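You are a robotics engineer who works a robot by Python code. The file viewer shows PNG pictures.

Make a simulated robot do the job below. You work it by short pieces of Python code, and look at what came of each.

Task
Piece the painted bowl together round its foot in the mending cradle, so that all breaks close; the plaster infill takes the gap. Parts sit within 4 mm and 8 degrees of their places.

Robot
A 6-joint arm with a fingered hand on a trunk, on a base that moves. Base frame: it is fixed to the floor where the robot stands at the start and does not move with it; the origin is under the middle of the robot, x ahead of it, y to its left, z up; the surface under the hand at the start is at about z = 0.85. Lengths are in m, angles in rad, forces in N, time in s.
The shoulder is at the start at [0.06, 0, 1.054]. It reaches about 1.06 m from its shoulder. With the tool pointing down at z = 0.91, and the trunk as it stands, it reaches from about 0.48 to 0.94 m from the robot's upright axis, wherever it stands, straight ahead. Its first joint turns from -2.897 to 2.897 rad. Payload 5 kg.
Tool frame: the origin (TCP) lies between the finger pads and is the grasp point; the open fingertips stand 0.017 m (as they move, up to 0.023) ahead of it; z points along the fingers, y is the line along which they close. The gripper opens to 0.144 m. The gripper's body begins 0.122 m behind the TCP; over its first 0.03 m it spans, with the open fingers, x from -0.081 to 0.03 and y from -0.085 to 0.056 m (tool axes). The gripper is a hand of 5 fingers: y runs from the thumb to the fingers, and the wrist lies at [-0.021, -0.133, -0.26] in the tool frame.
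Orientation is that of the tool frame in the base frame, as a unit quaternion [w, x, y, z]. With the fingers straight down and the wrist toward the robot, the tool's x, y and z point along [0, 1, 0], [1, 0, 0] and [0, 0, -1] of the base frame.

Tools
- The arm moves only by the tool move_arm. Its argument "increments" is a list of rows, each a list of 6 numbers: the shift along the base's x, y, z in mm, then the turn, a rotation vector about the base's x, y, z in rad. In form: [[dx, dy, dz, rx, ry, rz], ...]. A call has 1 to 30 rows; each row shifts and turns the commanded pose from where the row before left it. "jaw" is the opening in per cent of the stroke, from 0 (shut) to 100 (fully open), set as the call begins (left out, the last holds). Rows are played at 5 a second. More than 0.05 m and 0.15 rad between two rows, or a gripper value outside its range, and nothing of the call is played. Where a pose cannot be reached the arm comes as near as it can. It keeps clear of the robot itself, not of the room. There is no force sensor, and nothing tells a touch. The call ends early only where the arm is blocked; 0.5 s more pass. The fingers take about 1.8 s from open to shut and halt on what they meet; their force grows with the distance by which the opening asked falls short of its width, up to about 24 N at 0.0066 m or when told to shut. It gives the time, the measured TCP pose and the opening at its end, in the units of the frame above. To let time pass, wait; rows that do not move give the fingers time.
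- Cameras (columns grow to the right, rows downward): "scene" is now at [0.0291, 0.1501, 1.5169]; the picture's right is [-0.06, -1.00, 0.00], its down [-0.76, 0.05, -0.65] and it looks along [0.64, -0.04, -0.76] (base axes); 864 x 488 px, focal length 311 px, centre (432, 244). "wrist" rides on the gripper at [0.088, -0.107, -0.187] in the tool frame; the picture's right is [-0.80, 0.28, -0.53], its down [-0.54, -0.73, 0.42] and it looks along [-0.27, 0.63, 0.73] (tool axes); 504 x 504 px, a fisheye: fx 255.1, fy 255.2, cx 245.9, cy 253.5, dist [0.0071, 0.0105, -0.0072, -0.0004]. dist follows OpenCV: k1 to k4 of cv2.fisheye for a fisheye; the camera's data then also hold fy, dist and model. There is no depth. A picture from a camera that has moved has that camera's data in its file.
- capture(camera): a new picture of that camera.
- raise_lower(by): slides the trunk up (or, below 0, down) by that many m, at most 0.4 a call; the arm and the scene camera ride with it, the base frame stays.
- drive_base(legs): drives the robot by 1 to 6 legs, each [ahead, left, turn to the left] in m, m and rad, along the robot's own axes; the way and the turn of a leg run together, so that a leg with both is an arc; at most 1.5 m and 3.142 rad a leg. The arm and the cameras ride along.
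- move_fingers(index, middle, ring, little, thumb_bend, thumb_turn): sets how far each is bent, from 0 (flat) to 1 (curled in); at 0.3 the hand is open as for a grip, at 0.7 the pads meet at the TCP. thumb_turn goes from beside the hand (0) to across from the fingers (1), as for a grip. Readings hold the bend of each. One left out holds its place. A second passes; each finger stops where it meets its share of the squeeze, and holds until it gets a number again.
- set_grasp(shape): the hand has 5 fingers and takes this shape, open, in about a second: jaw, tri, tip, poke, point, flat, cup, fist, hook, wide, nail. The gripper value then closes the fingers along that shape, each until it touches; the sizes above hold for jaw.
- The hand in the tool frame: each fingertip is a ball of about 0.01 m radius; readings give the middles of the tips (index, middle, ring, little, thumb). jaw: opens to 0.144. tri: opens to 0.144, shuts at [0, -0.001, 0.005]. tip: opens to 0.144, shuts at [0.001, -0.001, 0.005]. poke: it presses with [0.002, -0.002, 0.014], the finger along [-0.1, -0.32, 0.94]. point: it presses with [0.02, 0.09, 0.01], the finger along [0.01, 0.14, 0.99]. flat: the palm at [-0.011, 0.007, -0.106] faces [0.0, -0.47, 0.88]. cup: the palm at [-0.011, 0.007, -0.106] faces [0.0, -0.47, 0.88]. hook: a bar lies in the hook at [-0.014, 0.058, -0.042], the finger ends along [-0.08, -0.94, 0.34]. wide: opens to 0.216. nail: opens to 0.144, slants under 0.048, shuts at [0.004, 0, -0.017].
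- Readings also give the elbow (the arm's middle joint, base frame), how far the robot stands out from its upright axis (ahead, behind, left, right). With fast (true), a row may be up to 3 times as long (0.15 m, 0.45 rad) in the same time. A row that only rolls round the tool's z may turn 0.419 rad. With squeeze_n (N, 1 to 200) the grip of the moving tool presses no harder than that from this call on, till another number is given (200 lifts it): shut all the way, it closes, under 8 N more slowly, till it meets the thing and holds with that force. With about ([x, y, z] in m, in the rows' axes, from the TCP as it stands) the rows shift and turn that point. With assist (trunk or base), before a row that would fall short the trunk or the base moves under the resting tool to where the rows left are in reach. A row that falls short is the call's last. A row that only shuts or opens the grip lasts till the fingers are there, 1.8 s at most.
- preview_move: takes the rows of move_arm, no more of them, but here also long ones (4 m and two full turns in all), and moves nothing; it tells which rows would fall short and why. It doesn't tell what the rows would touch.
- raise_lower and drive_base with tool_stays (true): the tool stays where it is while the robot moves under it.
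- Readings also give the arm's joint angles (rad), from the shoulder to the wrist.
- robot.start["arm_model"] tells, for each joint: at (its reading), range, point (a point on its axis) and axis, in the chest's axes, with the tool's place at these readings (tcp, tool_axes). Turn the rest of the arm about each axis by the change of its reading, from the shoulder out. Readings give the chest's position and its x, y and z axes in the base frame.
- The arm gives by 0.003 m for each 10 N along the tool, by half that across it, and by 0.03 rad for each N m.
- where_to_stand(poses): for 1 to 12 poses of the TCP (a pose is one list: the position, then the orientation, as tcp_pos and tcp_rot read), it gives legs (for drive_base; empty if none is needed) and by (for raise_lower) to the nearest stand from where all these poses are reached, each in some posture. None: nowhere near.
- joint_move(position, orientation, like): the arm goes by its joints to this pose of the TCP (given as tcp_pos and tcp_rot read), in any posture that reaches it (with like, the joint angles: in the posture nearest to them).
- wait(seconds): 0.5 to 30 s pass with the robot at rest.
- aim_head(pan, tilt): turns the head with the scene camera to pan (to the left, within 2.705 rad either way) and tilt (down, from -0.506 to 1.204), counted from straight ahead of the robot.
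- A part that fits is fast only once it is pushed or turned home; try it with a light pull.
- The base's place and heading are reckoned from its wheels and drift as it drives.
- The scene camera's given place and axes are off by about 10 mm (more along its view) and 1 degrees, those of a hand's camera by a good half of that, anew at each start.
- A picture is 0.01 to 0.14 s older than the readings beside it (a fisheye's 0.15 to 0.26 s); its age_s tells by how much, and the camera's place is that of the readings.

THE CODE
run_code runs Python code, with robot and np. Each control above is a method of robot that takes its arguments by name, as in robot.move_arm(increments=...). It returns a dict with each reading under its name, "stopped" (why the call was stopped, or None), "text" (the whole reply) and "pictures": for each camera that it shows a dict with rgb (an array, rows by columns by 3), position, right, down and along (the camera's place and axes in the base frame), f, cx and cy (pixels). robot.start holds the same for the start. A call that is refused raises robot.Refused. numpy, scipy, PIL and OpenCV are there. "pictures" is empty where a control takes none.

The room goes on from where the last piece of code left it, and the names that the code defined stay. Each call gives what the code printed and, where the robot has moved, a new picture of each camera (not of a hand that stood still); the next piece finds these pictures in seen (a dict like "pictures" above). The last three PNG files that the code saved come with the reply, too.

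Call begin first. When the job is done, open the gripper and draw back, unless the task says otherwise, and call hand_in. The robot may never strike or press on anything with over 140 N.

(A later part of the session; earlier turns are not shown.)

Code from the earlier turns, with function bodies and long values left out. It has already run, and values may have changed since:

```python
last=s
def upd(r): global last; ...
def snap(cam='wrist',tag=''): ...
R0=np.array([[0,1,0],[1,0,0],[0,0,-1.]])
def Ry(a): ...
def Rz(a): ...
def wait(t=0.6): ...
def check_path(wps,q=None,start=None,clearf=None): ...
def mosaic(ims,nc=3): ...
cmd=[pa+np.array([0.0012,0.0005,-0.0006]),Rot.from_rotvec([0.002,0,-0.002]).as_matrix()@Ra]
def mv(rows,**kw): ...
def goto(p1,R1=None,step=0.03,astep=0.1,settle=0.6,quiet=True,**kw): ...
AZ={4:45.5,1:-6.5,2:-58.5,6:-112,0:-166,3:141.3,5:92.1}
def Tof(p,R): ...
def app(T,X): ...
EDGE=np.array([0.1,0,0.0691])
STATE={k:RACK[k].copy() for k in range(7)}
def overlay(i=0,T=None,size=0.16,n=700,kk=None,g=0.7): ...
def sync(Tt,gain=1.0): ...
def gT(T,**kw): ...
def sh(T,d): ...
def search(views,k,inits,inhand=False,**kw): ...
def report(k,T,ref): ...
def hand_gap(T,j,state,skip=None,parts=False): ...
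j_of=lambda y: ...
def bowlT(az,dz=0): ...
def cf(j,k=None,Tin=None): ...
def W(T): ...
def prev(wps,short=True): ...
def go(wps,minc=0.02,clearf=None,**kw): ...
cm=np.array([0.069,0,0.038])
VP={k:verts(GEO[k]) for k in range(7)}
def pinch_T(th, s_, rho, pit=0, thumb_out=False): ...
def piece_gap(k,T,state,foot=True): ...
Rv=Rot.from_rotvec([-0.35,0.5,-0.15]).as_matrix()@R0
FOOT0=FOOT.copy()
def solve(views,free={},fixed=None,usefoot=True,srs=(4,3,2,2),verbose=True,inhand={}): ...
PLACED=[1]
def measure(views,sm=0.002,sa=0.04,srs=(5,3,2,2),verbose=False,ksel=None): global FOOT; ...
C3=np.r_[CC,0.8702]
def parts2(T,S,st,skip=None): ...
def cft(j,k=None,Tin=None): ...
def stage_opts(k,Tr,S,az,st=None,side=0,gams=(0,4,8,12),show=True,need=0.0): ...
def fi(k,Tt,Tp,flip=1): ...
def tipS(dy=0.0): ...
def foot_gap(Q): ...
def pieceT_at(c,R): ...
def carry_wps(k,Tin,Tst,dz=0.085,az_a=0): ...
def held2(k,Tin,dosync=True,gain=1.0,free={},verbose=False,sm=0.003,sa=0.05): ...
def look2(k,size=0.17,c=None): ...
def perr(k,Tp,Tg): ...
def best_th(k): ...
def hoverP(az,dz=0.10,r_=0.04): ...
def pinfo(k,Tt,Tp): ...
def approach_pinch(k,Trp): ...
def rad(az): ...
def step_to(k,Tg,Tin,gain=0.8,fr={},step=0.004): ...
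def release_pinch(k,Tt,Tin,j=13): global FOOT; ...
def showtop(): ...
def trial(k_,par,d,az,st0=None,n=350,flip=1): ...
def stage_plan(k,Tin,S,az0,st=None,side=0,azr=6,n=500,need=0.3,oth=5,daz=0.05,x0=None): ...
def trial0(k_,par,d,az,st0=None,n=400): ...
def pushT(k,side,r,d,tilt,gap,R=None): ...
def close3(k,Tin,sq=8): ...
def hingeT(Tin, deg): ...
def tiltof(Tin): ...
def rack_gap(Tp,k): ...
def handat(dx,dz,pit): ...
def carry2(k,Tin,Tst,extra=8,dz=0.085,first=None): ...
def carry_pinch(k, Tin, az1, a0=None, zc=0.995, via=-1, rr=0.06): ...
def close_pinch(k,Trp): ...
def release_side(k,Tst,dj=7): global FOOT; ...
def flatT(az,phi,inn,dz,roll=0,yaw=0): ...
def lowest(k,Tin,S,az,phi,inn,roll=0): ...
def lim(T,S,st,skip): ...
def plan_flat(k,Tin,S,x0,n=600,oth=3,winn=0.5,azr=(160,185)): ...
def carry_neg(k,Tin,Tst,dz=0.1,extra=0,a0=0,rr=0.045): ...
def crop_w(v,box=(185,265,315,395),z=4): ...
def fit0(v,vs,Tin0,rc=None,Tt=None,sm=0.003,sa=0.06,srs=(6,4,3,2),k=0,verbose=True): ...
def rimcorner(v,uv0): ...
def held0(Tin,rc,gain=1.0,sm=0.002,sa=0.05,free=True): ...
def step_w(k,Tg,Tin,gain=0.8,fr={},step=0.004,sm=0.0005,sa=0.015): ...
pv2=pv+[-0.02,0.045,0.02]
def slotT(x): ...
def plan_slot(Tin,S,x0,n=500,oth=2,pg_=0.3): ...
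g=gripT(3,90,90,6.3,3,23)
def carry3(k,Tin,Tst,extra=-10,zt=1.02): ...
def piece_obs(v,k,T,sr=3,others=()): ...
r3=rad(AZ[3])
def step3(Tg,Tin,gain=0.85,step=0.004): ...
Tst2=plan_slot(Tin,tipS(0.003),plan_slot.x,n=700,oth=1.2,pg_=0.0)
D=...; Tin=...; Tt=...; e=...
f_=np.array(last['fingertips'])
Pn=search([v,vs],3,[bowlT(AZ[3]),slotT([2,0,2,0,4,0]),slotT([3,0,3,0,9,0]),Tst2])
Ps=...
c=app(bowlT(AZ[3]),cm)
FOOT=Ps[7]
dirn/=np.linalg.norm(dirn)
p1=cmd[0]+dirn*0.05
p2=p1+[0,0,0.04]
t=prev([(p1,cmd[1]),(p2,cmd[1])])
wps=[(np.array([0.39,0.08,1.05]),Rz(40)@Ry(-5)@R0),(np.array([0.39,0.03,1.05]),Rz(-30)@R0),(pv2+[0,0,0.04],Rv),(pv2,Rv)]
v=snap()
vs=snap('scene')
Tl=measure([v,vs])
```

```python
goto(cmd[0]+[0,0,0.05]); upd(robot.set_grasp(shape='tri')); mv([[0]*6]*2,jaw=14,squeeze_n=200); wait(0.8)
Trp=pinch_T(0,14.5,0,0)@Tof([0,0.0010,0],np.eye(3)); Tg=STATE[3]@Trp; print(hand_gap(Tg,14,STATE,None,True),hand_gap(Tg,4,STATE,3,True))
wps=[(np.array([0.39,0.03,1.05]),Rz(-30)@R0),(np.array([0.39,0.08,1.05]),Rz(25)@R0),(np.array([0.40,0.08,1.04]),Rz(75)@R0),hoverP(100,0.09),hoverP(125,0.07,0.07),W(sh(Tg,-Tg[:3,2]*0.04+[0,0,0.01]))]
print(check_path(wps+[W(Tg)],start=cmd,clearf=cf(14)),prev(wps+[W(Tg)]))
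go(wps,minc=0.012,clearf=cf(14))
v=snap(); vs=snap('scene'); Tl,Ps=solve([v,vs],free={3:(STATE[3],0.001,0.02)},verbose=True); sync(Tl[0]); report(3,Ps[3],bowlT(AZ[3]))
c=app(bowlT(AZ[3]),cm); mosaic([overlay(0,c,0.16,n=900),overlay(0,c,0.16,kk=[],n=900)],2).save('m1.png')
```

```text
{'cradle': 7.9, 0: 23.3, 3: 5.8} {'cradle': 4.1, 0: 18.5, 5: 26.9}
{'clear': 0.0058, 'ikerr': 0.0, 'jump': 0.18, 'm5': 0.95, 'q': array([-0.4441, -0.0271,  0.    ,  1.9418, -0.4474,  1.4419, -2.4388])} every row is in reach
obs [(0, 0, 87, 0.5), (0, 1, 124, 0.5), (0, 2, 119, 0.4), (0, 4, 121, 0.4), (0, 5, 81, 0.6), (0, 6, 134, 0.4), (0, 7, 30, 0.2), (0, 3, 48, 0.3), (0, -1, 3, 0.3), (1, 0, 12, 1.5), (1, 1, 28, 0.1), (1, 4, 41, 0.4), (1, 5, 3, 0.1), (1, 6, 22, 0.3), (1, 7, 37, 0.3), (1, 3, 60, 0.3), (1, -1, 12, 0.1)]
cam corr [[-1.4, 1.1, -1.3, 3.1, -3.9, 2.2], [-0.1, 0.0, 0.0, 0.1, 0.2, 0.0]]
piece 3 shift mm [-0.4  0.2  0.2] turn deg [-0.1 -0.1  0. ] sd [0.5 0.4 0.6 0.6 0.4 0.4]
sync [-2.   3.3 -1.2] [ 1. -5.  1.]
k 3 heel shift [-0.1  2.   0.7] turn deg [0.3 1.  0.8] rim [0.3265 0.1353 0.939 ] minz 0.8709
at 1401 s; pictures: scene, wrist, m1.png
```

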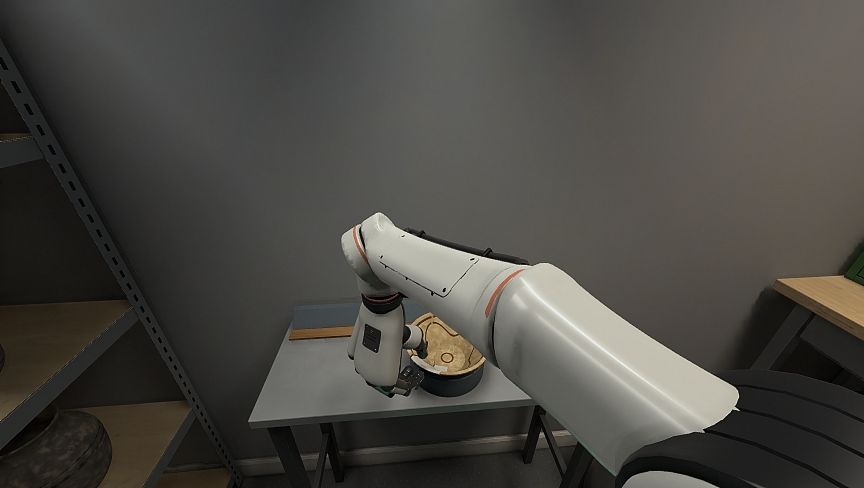

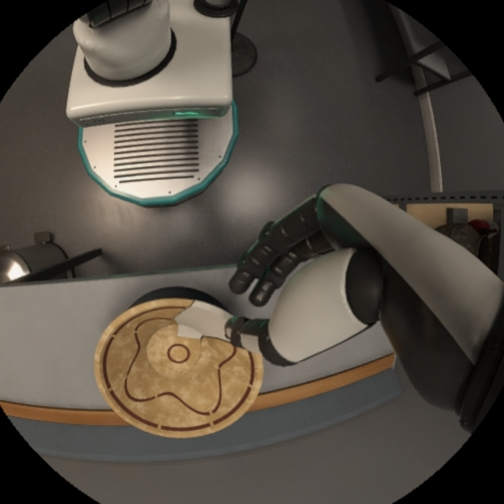

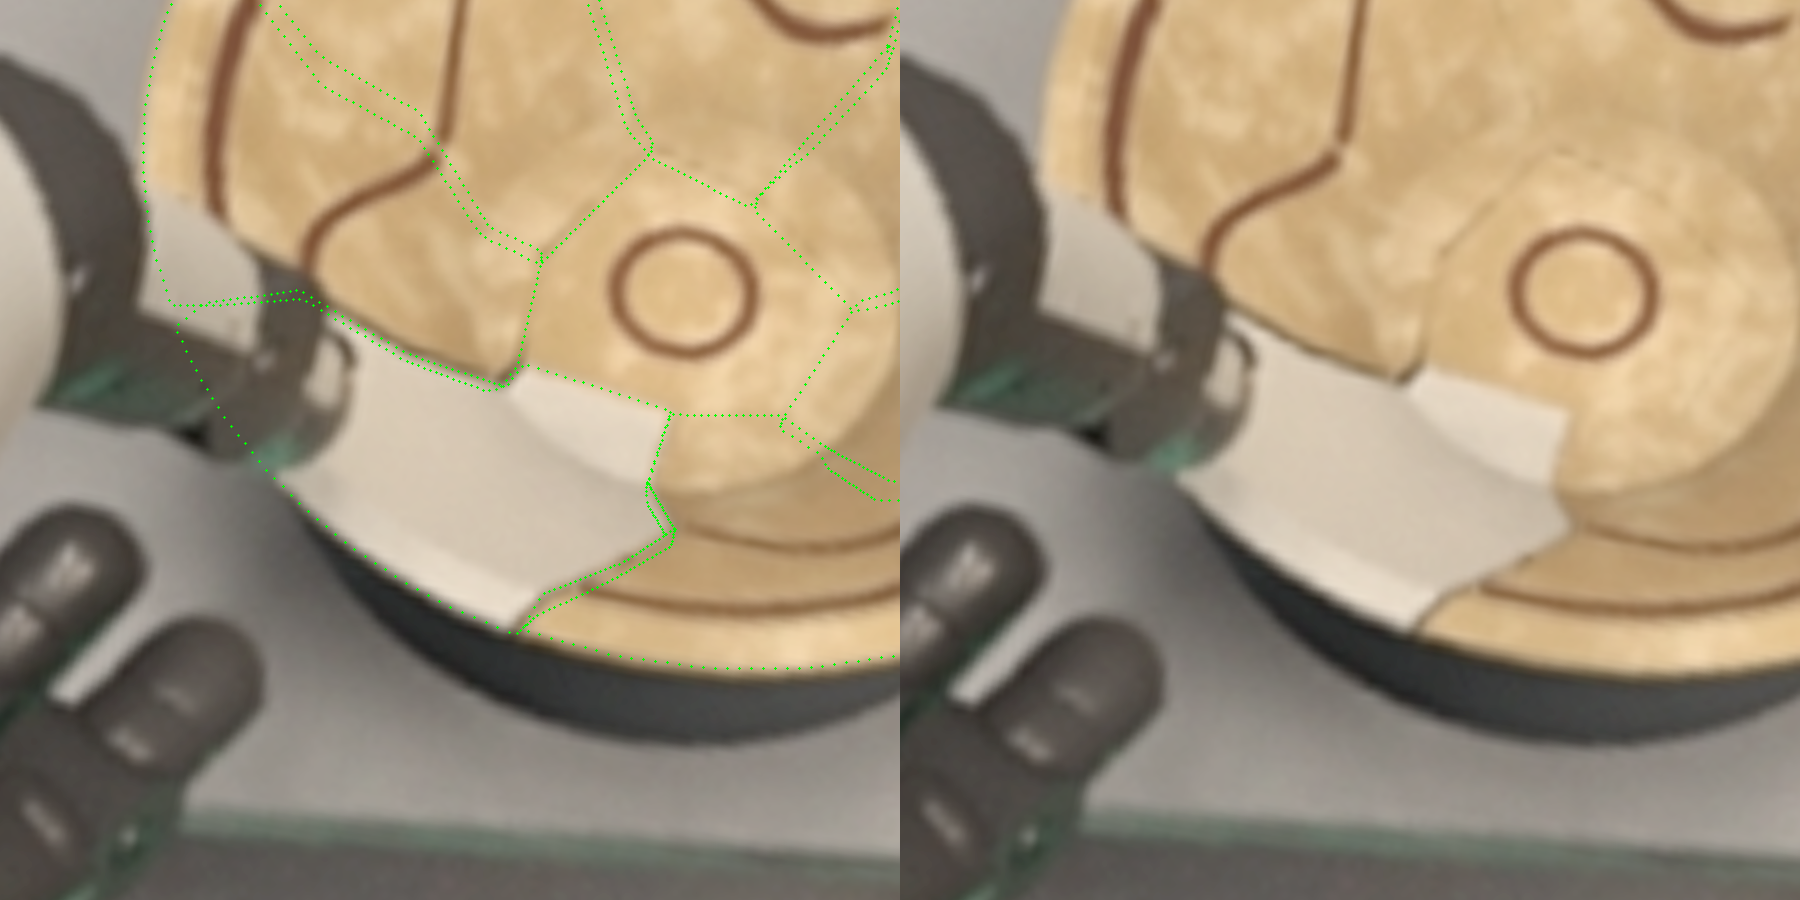

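```python
def light_pinch(k,Trp,sq=5):
    Tg=STATE[k]@Trp; back=-Tg[:3,2]
    for d in (0.022,0.008,0.0,0.0):
        gT(sh(Tg,back*d),step=0.008); v=snap(); Tl,Ps=solve([v],free={k:(STATE[k],0.0003,0.005)},verbose=False); e=Tg[:3,:3].T@(Tl[0][:3,3]-sh(Tg,back*d)[:3,3])*1000; sync(Tl[0],0.9)
    print('off',e.round(1)); pinfo(k,Tl[0],STATE[k]); gT(Tg,step=0.003)
    Tin0=np.linalg.inv(Trp); mv([[0]*6],jaw=0,squeeze_n=sq); wait(1.6)
    v=snap(); vs=snap('scene'); nb=NB[k]; Tl,Ps=solve([v,vs],free={k:(STATE[k],0.001,0.02),**{m:(STATE[m],0.0005,0.008) for m in nb},7:(FOOT,0.0005,0.01)},verbose=False)
    report(k,Ps[k],STATE[k]); report(k,Ps[k],bowlT(AZ[k])); pinfo(k,Tl[0],Ps[k]); print(last['gripper_width'],[(m,((app(Ps[m],cm)-app(STATE[m],cm))*1000).round(1).tolist()) for m in nb]); sync(Tl[0],0.5)
    return Tl[0],np.linalg.inv(Tl[0])@Ps[k]
NB={3:(0,5),0:(3,6),6:(0,2),2:(6,1)}
STATE[3]=Ps[3]; Trp=pinch_T(0,14.5,0,0)@Tof([0,0.0012,0],np.eye(3))
Tt,Tin=light_pinch(3,Trp)
mosaic([overlay(0,c,0.16,n=900),overlay(0,c,0.16,kk=[],n=900)],2).save('m1.png')
```

```text
sync [ 0.9 -0.5 -0.5] [ 1. -2.  0.]
sync [-0.2 -0.2 -0.3] [-0.  0. -0.]
sync [0.1 0.4 0.1] [-0. -0. -1.]
sync [-0.5  0.4  0.4] [-0. -0. -1.]
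off [ 0.   0.2 -0.7]
    ['idx gap 20.1 s 10.1', 'mid gap 19.8 s 11.8', 'th gap 16.8 s 9.7']
k 3 heel shift [-0.4  0.1  0.2] turn deg [-0.5 -0.1 -0.1] rim [0.3267 0.1346 0.9394] minz 0.8711
k 3 heel shift [-0.5  2.1  0.9] turn deg [-0.2  0.9  0.7] rim [0.3267 0.1346 0.9394] minz 0.8711
    ['idx gap 11.2 s 10.5', 'mid gap 9.2 s 11.1', 'th gap 10.4 s 9.9']
0.0024 [(0, [0.3, 0.3, -0.2]), (5, [-0.1, 0.2, -0.1])]
sync [-0.  -0.2  0.4] [-1.  4. -0.]
at 1411 s; pictures: scene, wrist, m1.png
```

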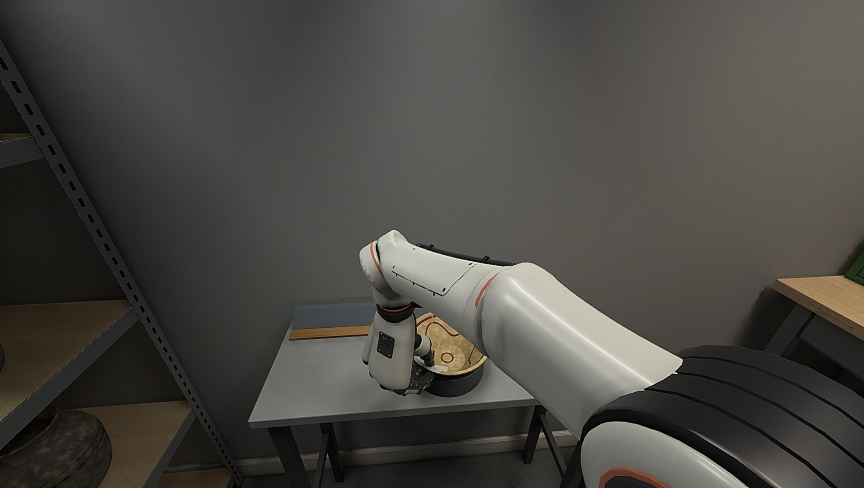

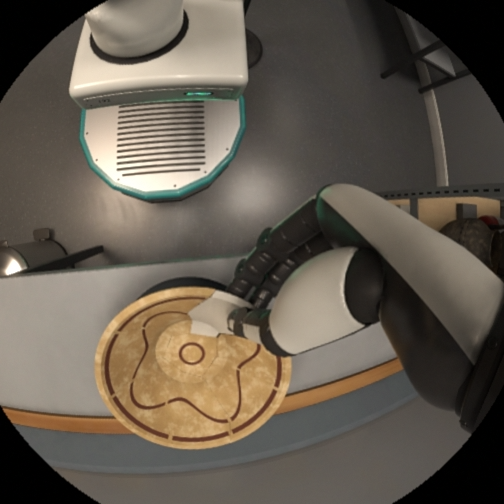

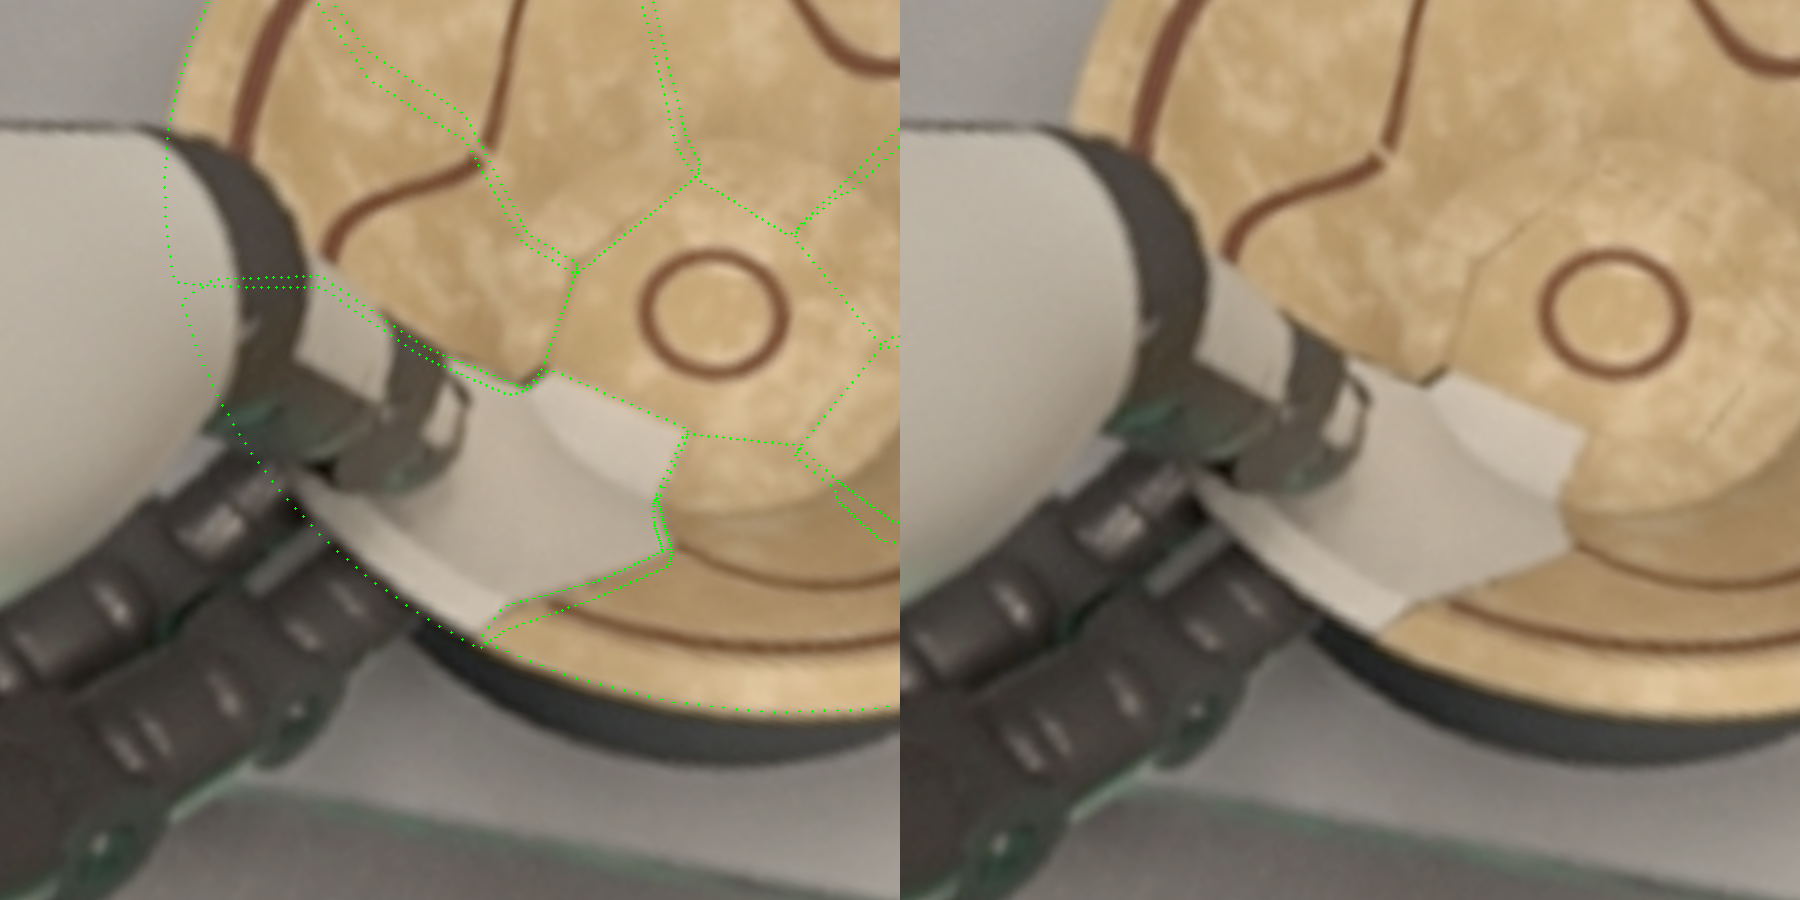

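```python
tg=np.array([-np.sin(np.radians(AZ[3])),np.cos(np.radians(AZ[3])),0]); p0=Tt[:3,3].copy(); ims=[]
def meas_pinch(k,P0):
    v=snap(); vs=snap('scene'); nb=NB[k]; Tl,Ps=solve([v,vs],free={k:(P0,0.0015,0.03),**{m:(STATE[m],0.0005,0.008) for m in nb},7:(FOOT,0.0005,0.01)},srs=(4,3,2,2),verbose=False)
    report(k,Ps[k],bowlT(AZ[k])); print('    ',[(m,((app(Ps[m],cm)-app(STATE[m],cm))*1000).round(1).tolist()) for m in nb],'foot',((Ps[7][:2,3]-FOOT0[:2,3])*1000).round(1)); return Tl[0],Ps[k]
P3=Tt@Tin
for i in range(2):
    goto(cmd[0]-tg*0.001+r3*0.0003,step=0.001); Tt,P3=meas_pinch(3,sh(P3,-tg*0.001)); print('   tool moved tang %.1f rad %.1f z %.1f'%(1000*(Tt[:3,3]-p0)@tg,1000*(Tt[:3,3]-p0)@r3,1000*(Tt[2,3]-p0[2])))
mosaic([overlay(0,c,0.16,n=900),overlay(0,c,0.16,kk=[],n=900),overlay(1,c,0.19,n=900),overlay(1,c,0.19,kk=[],n=900)],2).save('m1.png')
```

```text
k 3 heel shift [-0.6  2.   1.1] turn deg [-0.6  0.5  0. ] rim [0.3272 0.1344 0.9399] minz 0.8711
     [(0, [0.2, 0.4, -0.2]), (5, [-0.2, 0.1, -0.1])] foot [-0.1 -0.1]
   tool moved tang -0.7 rad -0.6 z 0.5
k 3 heel shift [-0.4  1.3  0.2] turn deg [-1.1  0.6 -0.9] rim [0.3276 0.1353 0.939 ] minz 0.8701
     [(0, [0.3, 0.2, -0.3]), (5, [-0.2, 0.2, -0.1])] foot [-0.  0.]
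   tool moved tang -2.4 rad -0.2 z 0.3
at 1414 s; pictures: scene, wrist, m1.png
```

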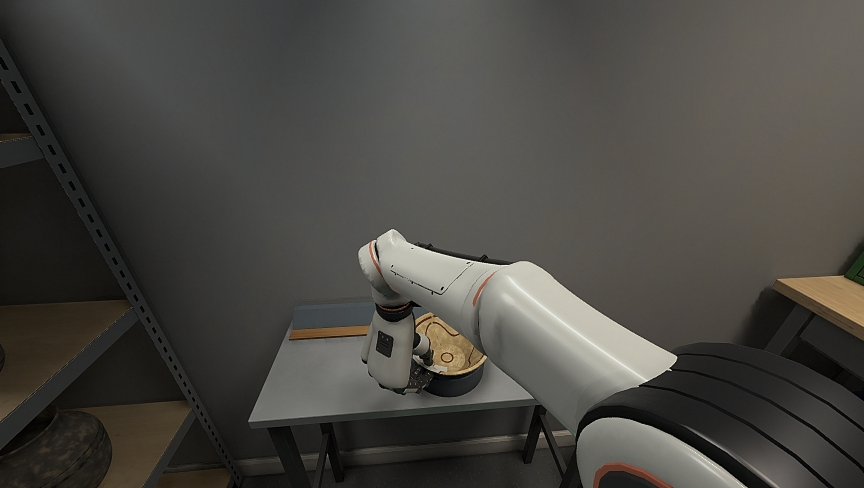

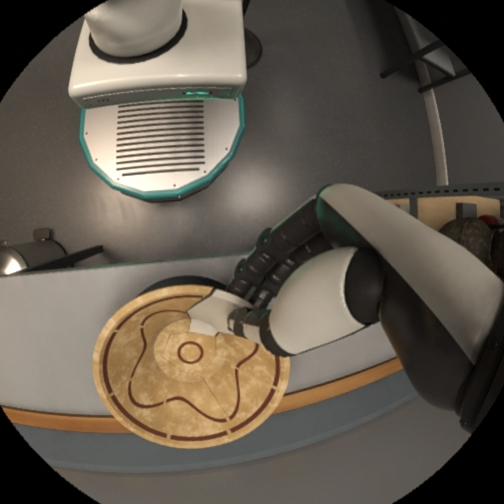

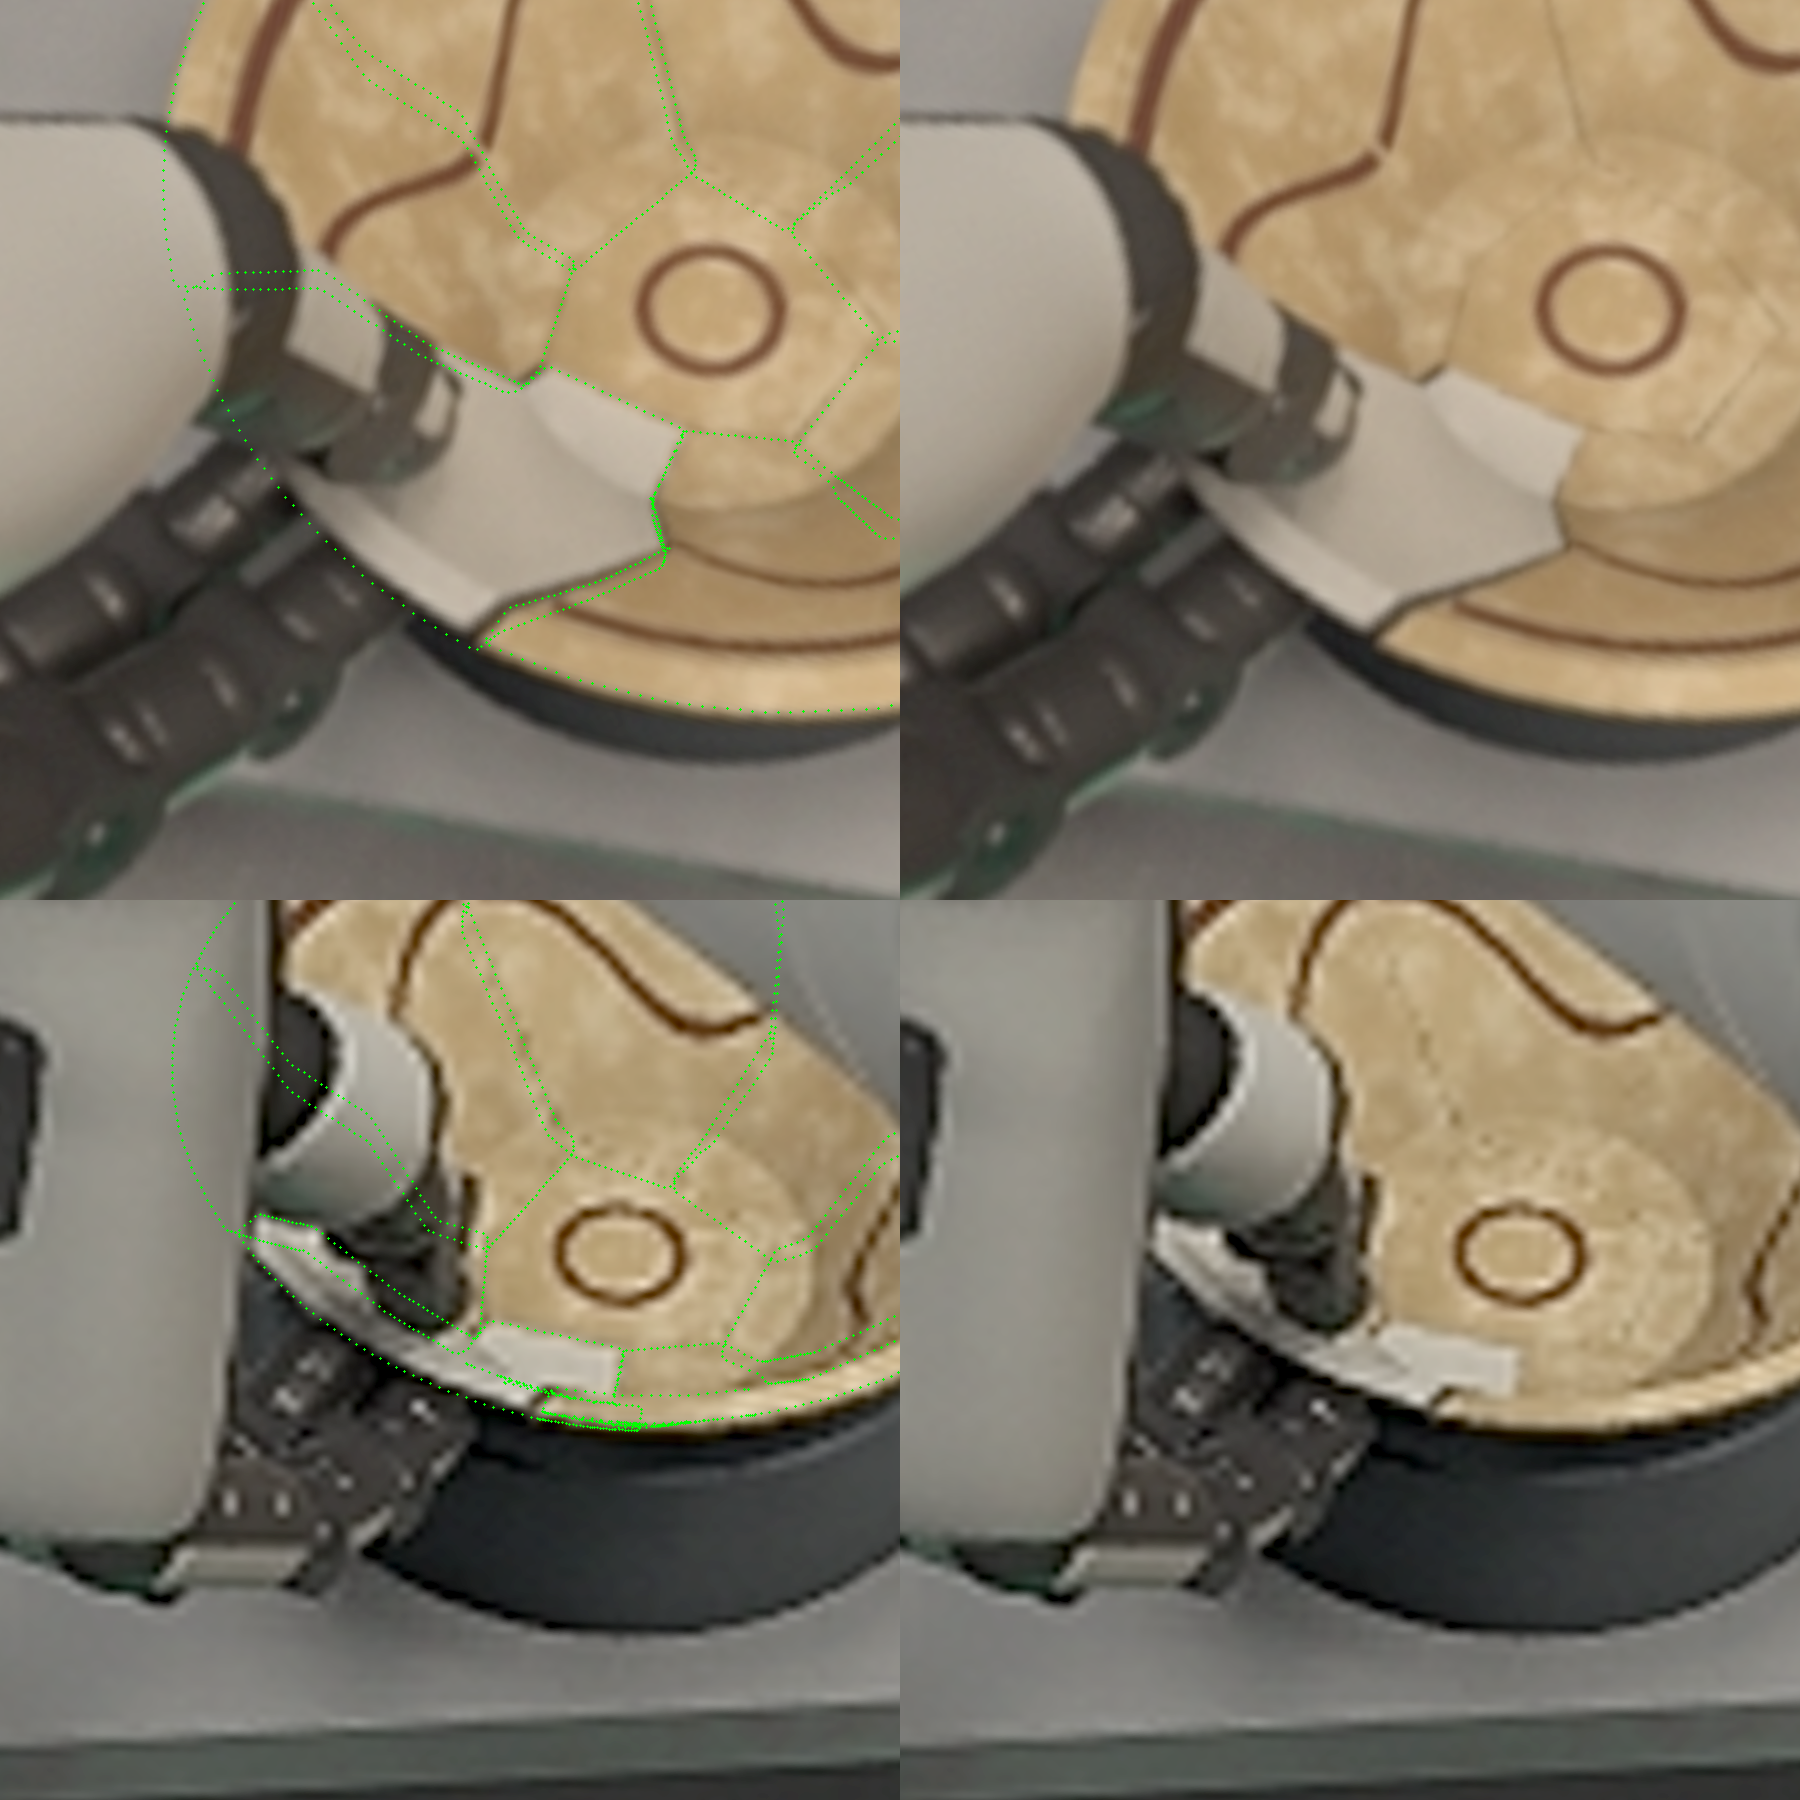

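```python
goto(cmd[0]+cmd[1][:,1]*0.0012,step=0.001)
mv([[0]*6]*3,jaw=13); wait(0.8)
b_=-cmd[1][:,2]; goto(cmd[0]+b_*0.03,step=0.006,settle=0); goto(cmd[0]+[0,0,0.04],step=0.02)
v=snap(); vs=snap('scene'); STATE[3]=P3; Tl=measure([v,vs],sm=0.001,sa=0.02); sync(Tl[0])
mosaic([overlay(0,C3+[0,0,0.04],0.26,n=900),overlay(0,C3+[0,0,0.04],0.26,kk=[],n=900)],2).save('m1.png')
```

```text
foot off mm [ 0.2 -0.1] deg 0.3
 k 1 centre [-0.8  0.5  0.5] heel [-0.3  0.3  0.1] rim [-1.2  0.7  0.9] deg [ 0.1 -0.8  0.5] max vertex 1.9
 k 4 centre [-0.6  0.2  0.5] heel [-0.3  0.   0.3] rim [-0.8  0.4  0.8] deg [-0.3 -0.4  0. ] max vertex 1.2
 k 2 centre [-0.6  0.4  0.3] heel [-0.3 -0.   0.2] rim [-0.8  0.7  0.6] deg [-0.5 -0.5  0.1] max vertex 1.4
 k 6 centre [-0.2  1.7 -0.2] heel [ 0.   1.3 -0.3] rim [-0.4  2.4 -0. ] deg [ 0.  -0.3  1.2] max vertex 2.5
 k 5 centre [-0.2 -0.2  0.5] heel [ 0.1 -0.4  0.3] rim [-0.4 -0.2  0.7] deg [-0.7 -0.4 -0.6] max vertex 1.3
 k 0 centre [-0.3  2.6 -0.6] heel [-0.   2.  -0.8] rim [-0.6  3.6 -0.3] deg [ 0.4 -0.5  2.1] max vertex 3.9
 k 3 centre [0.5 1.5 0.1] heel [-0.7  1.3  0.8] rim [ 1.5  1.6 -1. ] deg [-0.7  1.8 -0.4] max vertex 2.7
sync [ 1.6 -0.   1. ] [-2.  3. -3.]
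at 1421 s; pictures: scene, wrist, m1.png
```

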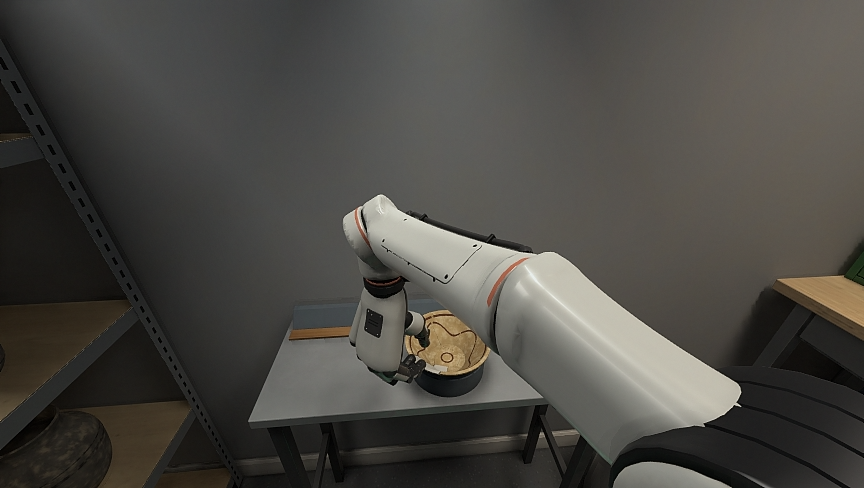

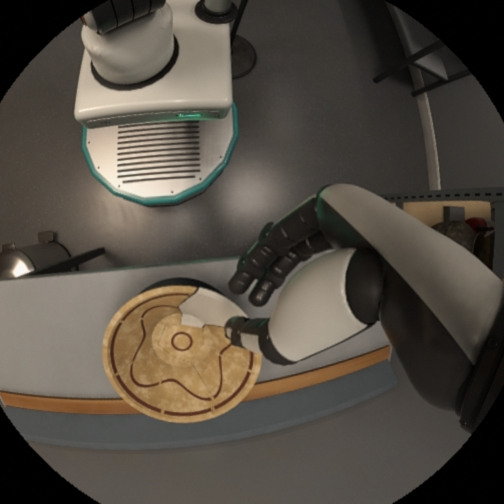

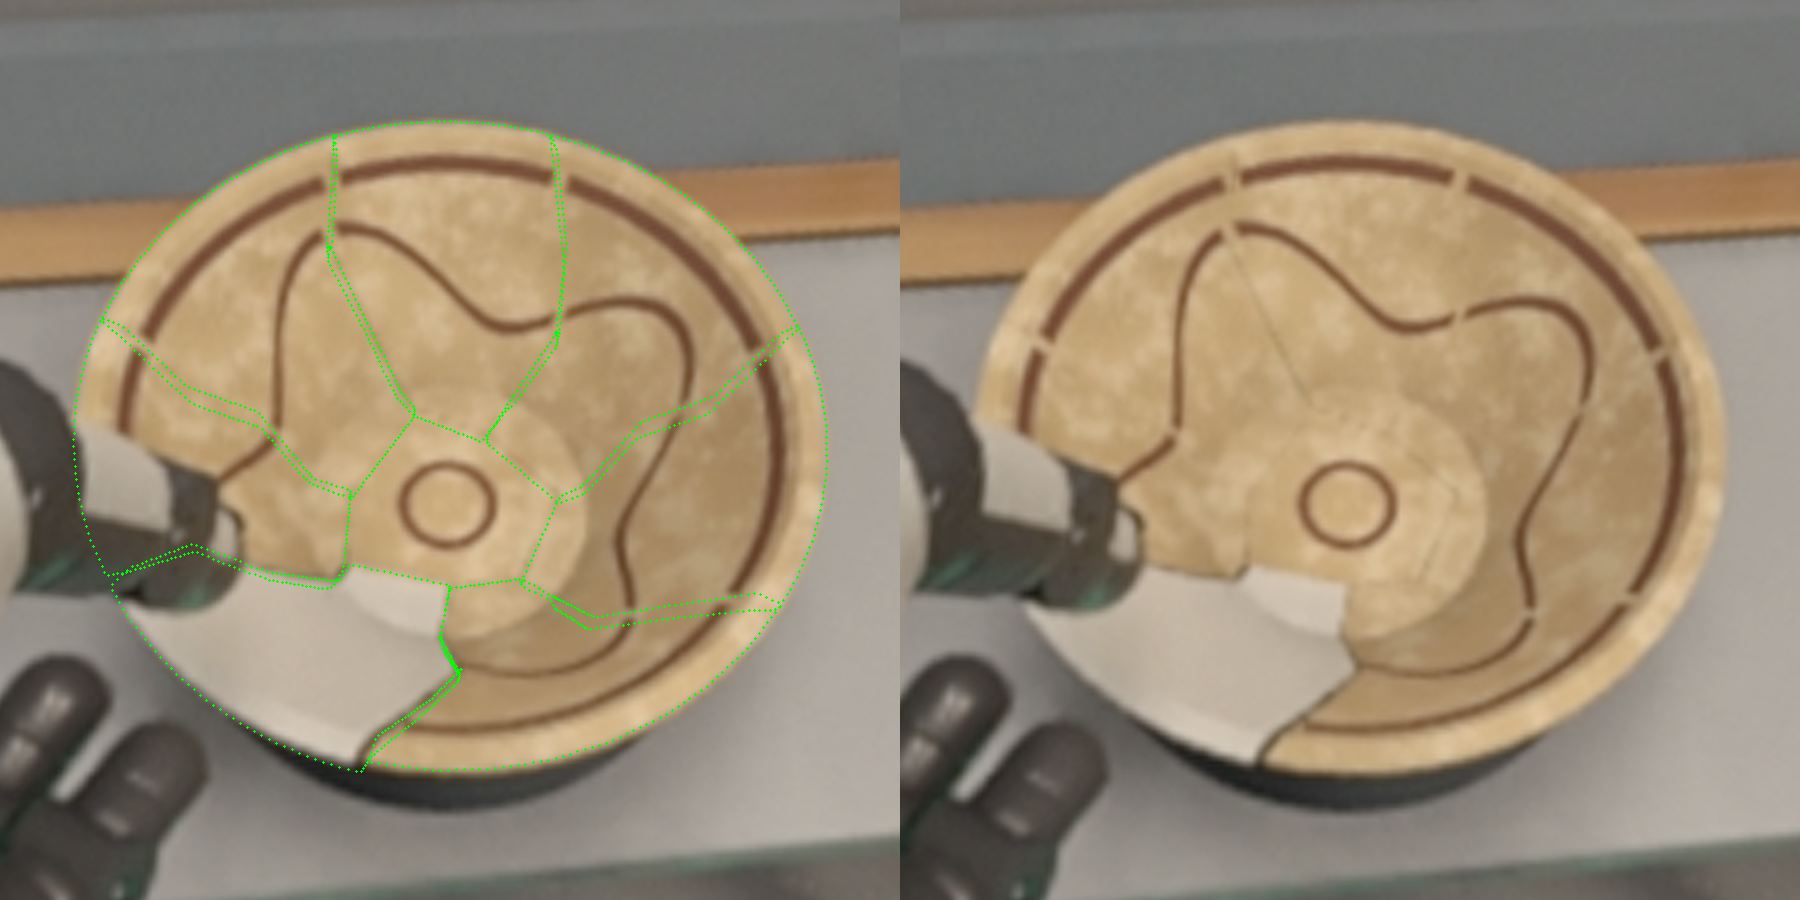

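```python
def round_to_top(from_az):
    wps=[hoverP(125,0.1,0.06),hoverP(100,0.1),(np.array([0.40,0.08,1.04]),Rz(75)@R0),(np.array([0.39,0.08,1.05]),Rz(25)@R0),(np.array([0.39,0.03,1.05]),Rz(-30)@R0)] if from_az>0 else [(np.array([0.35,0.04,1.03]),Rz(-140)@Ry(30)@R0),(np.array([0.39,-0.03,1.03]),Rz(-110)@Ry(30)@R0)]
    go(wps+[(pv2+[0,0,0.04],Rv),(pv2,Rv)],minc=0.015,clearf=cf(14))
round_to_top(141)
STATE[3]=bowlT(AZ[3]+0.3); v=snap(); vs=snap('scene'); Tl=measure([v,vs]); sync(Tl[0]); showtop()
```

```text
foot off mm [ 0.2 -0.1] deg -0.2
 k 1 centre [-0.6  0.6  0.3] heel [-0.2  0.2  0.1] rim [-0.9  1.   0.6] deg [-0.2 -0.6  0.5] max vertex 1.6
 k 4 centre [-0.5  0.2  0.5] heel [-0.  -0.1  0.3] rim [-0.9  0.4  0.9] deg [-0.4 -0.7  0.2] max vertex 1.4
 k 2 centre [-0.5  0.6  0.2] heel [ 0.1  0.3 -0.2] rim [-0.9  0.9  0.6] deg [-0.1 -0.8  0.5] max vertex 1.6
 k 6 centre [-0.1  1.5 -0.3] heel [ 0.1  1.1 -0.4] rim [-0.2  2.1 -0.2] deg [ 0.2 -0.2  1.4] max vertex 2.2
 k 5 centre [-0.4 -0.5  0.2] heel [-0.4 -0.7  0.2] rim [-0.5 -0.4  0.3] deg [-0.5 -0.1 -0.3] max vertex 0.9
 k 0 centre [ 0.2  2.5 -0.8] heel [ 0.2  1.9 -0.8] rim [ 0.1  3.4 -0.8] deg [ 0.4 -0.   2.1] max vertex 3.7
 k 3 centre [-0.1  0.8 -0. ] heel [-0.8  1.1  0.4] rim [ 0.5  0.4 -0.6] deg [ 0.2  1.1 -0.4] max vertex 1.7
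sync [-0.9 -3.4  1.9] [-1.  2.  3.]
at 1435 s; pictures: scene, wrist, m1.png
```

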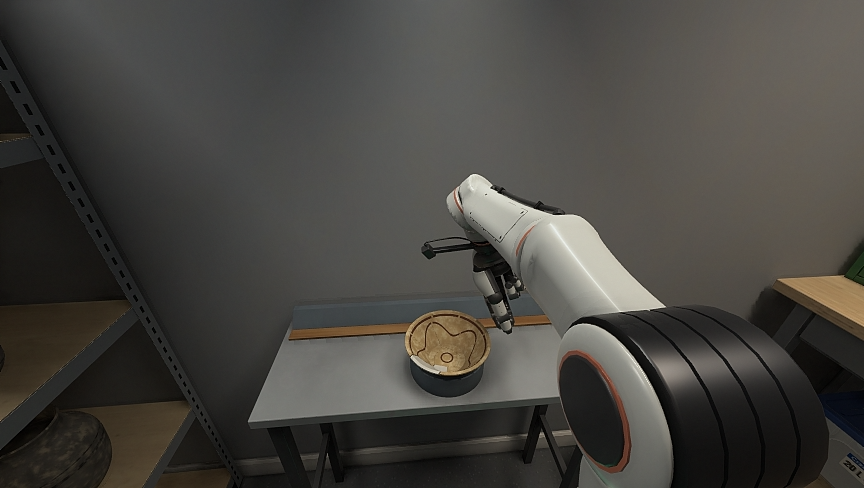

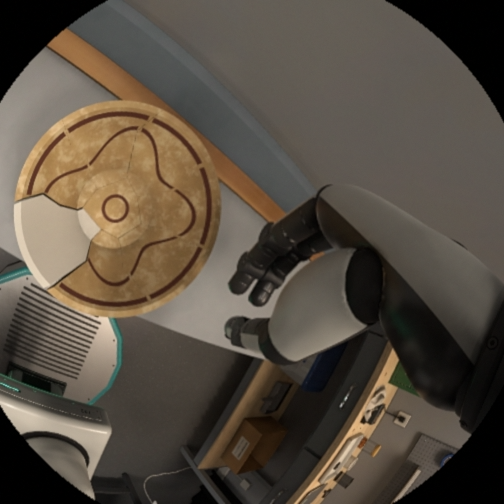

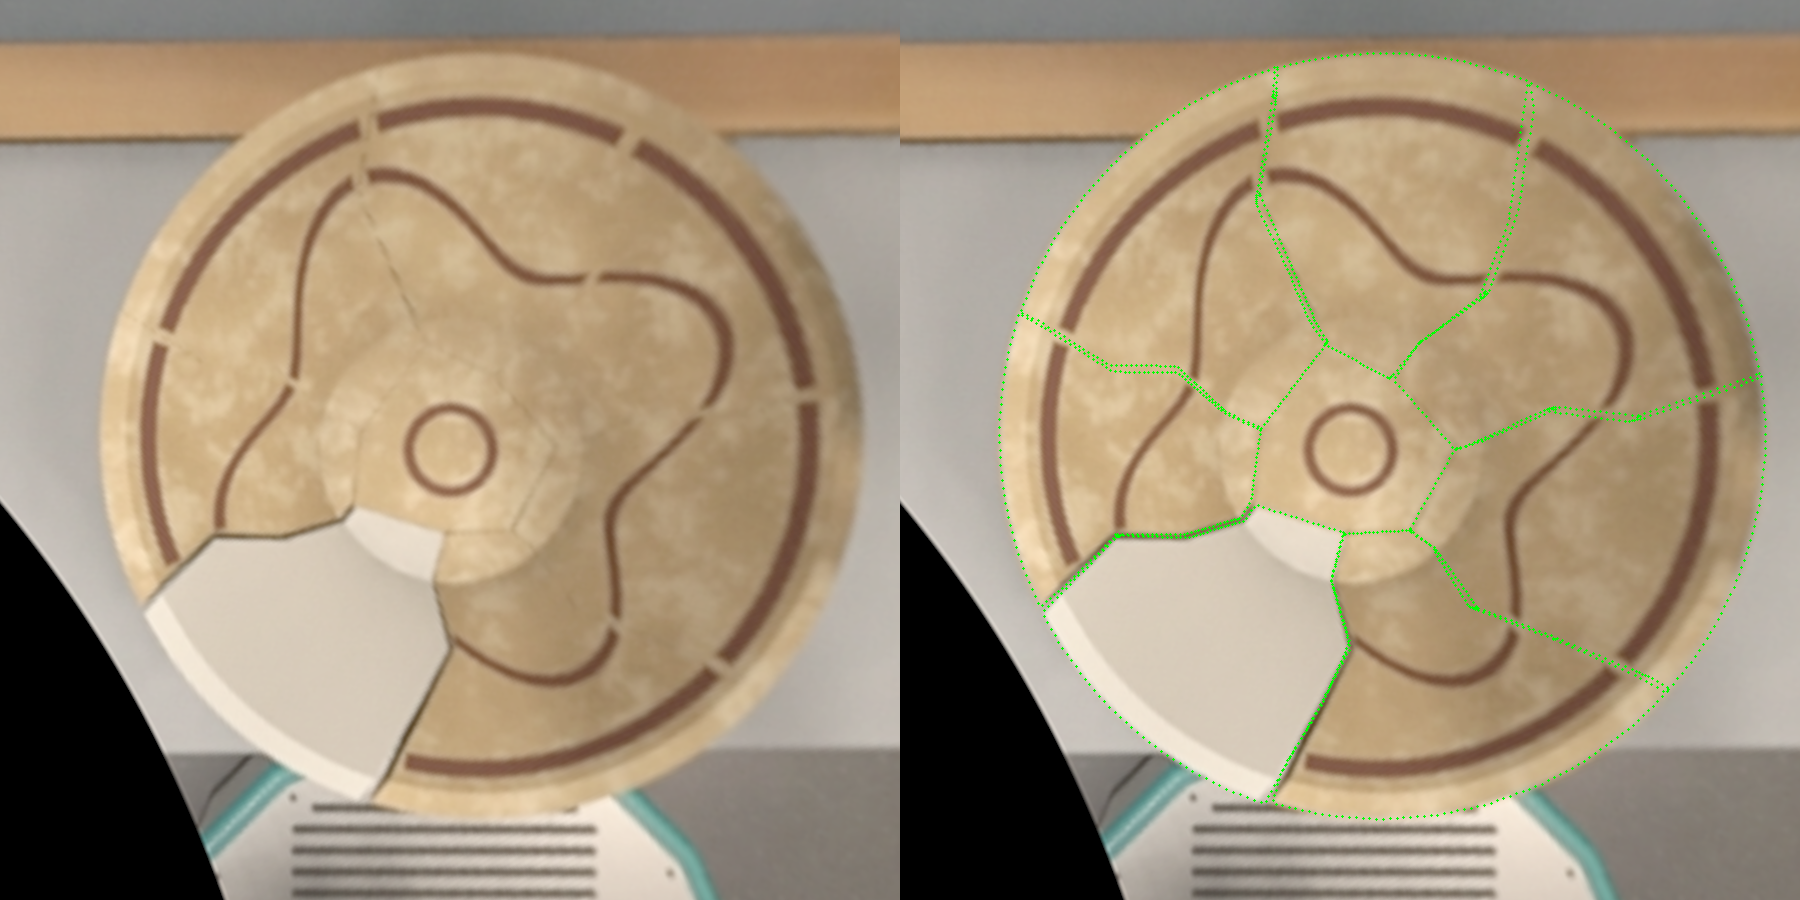

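```python
Trp=pinch_T(0,14.0,0,0)@Tof([0,0.0018,0],np.eye(3)); Tg=STATE[0]@Trp
wps=[(pv2+[0,0,0.04],Rv),(np.array([0.39,-0.03,1.03]),Rz(-110)@Ry(30)@R0),(np.array([0.35,0.04,1.03]),Rz(-140)@Ry(30)@R0),W(sh(Tg,-Tg[:3,2]*0.035+[0,0,0.025]))]
print(check_path(wps+[W(Tg)],start=cmd,clearf=cf(14)),prev(wps+[W(Tg)]))
go(wps,minc=0.012,clearf=cf(14)); v=snap(); Tl,Ps=solve([v],free={0:(STATE[0],0.0005,0.01)},verbose=False); sync(Tl[0])
Tt,Tin=light_pinch(0,Trp)
c=app(bowlT(AZ[0]),cm); mosaic([overlay(0,c,0.18,n=900),overlay(0,c,0.18,kk=[],n=900)],2).save('m1.png')
```

```text
{'clear': 0.005, 'ikerr': 0.0, 'jump': 0.15, 'm5': 1.44, 'q': array([-0.1556, -0.2505,  0.    ,  2.1614, -0.4182,  1.4374,  2.6059])} every row is in reach
sync [-1.9  3.  -3.8] [-0. -5.  1.]
sync [ 0.6 -1.6  0.2] [1. 4. 1.]
sync [-0.9  0.9 -0.5] [-3. -4. -1.]
sync [-0.1  1.  -0.2] [ 6.  4. -2.]
sync [ 0.2 -0.5 -0.7] [-3. -4. -1.]
off [0.5 0.4 0.6]
    ['idx gap 20.0 s 12.2', 'mid gap 21.0 s 11.5', 'th gap 16.5 s 11.6']
k 0 heel shift [-0.3 -0.7 -0.2] turn deg [-0.1  0.1 -0. ] rim [0.3107 0.0471 0.9383] minz 0.8692
k 0 heel shift [-0.1  1.2 -1. ] turn deg [0.3 0.  2.1] rim [0.3107 0.0471 0.9383] minz 0.8692
    ['idx gap 11.7 s 9.9', 'mid gap 12.0 s 9.3', 'th gap 8.6 s 8.7']
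0.0035 [(3, [-0.1, -0.1, -0.1]), (6, [0.3, 0.3, 0.1])]
sync [-0.1 -0.2  0.8] [-6. -2. -2.]
at 1455 s; pictures: scene, wrist, m1.png
```

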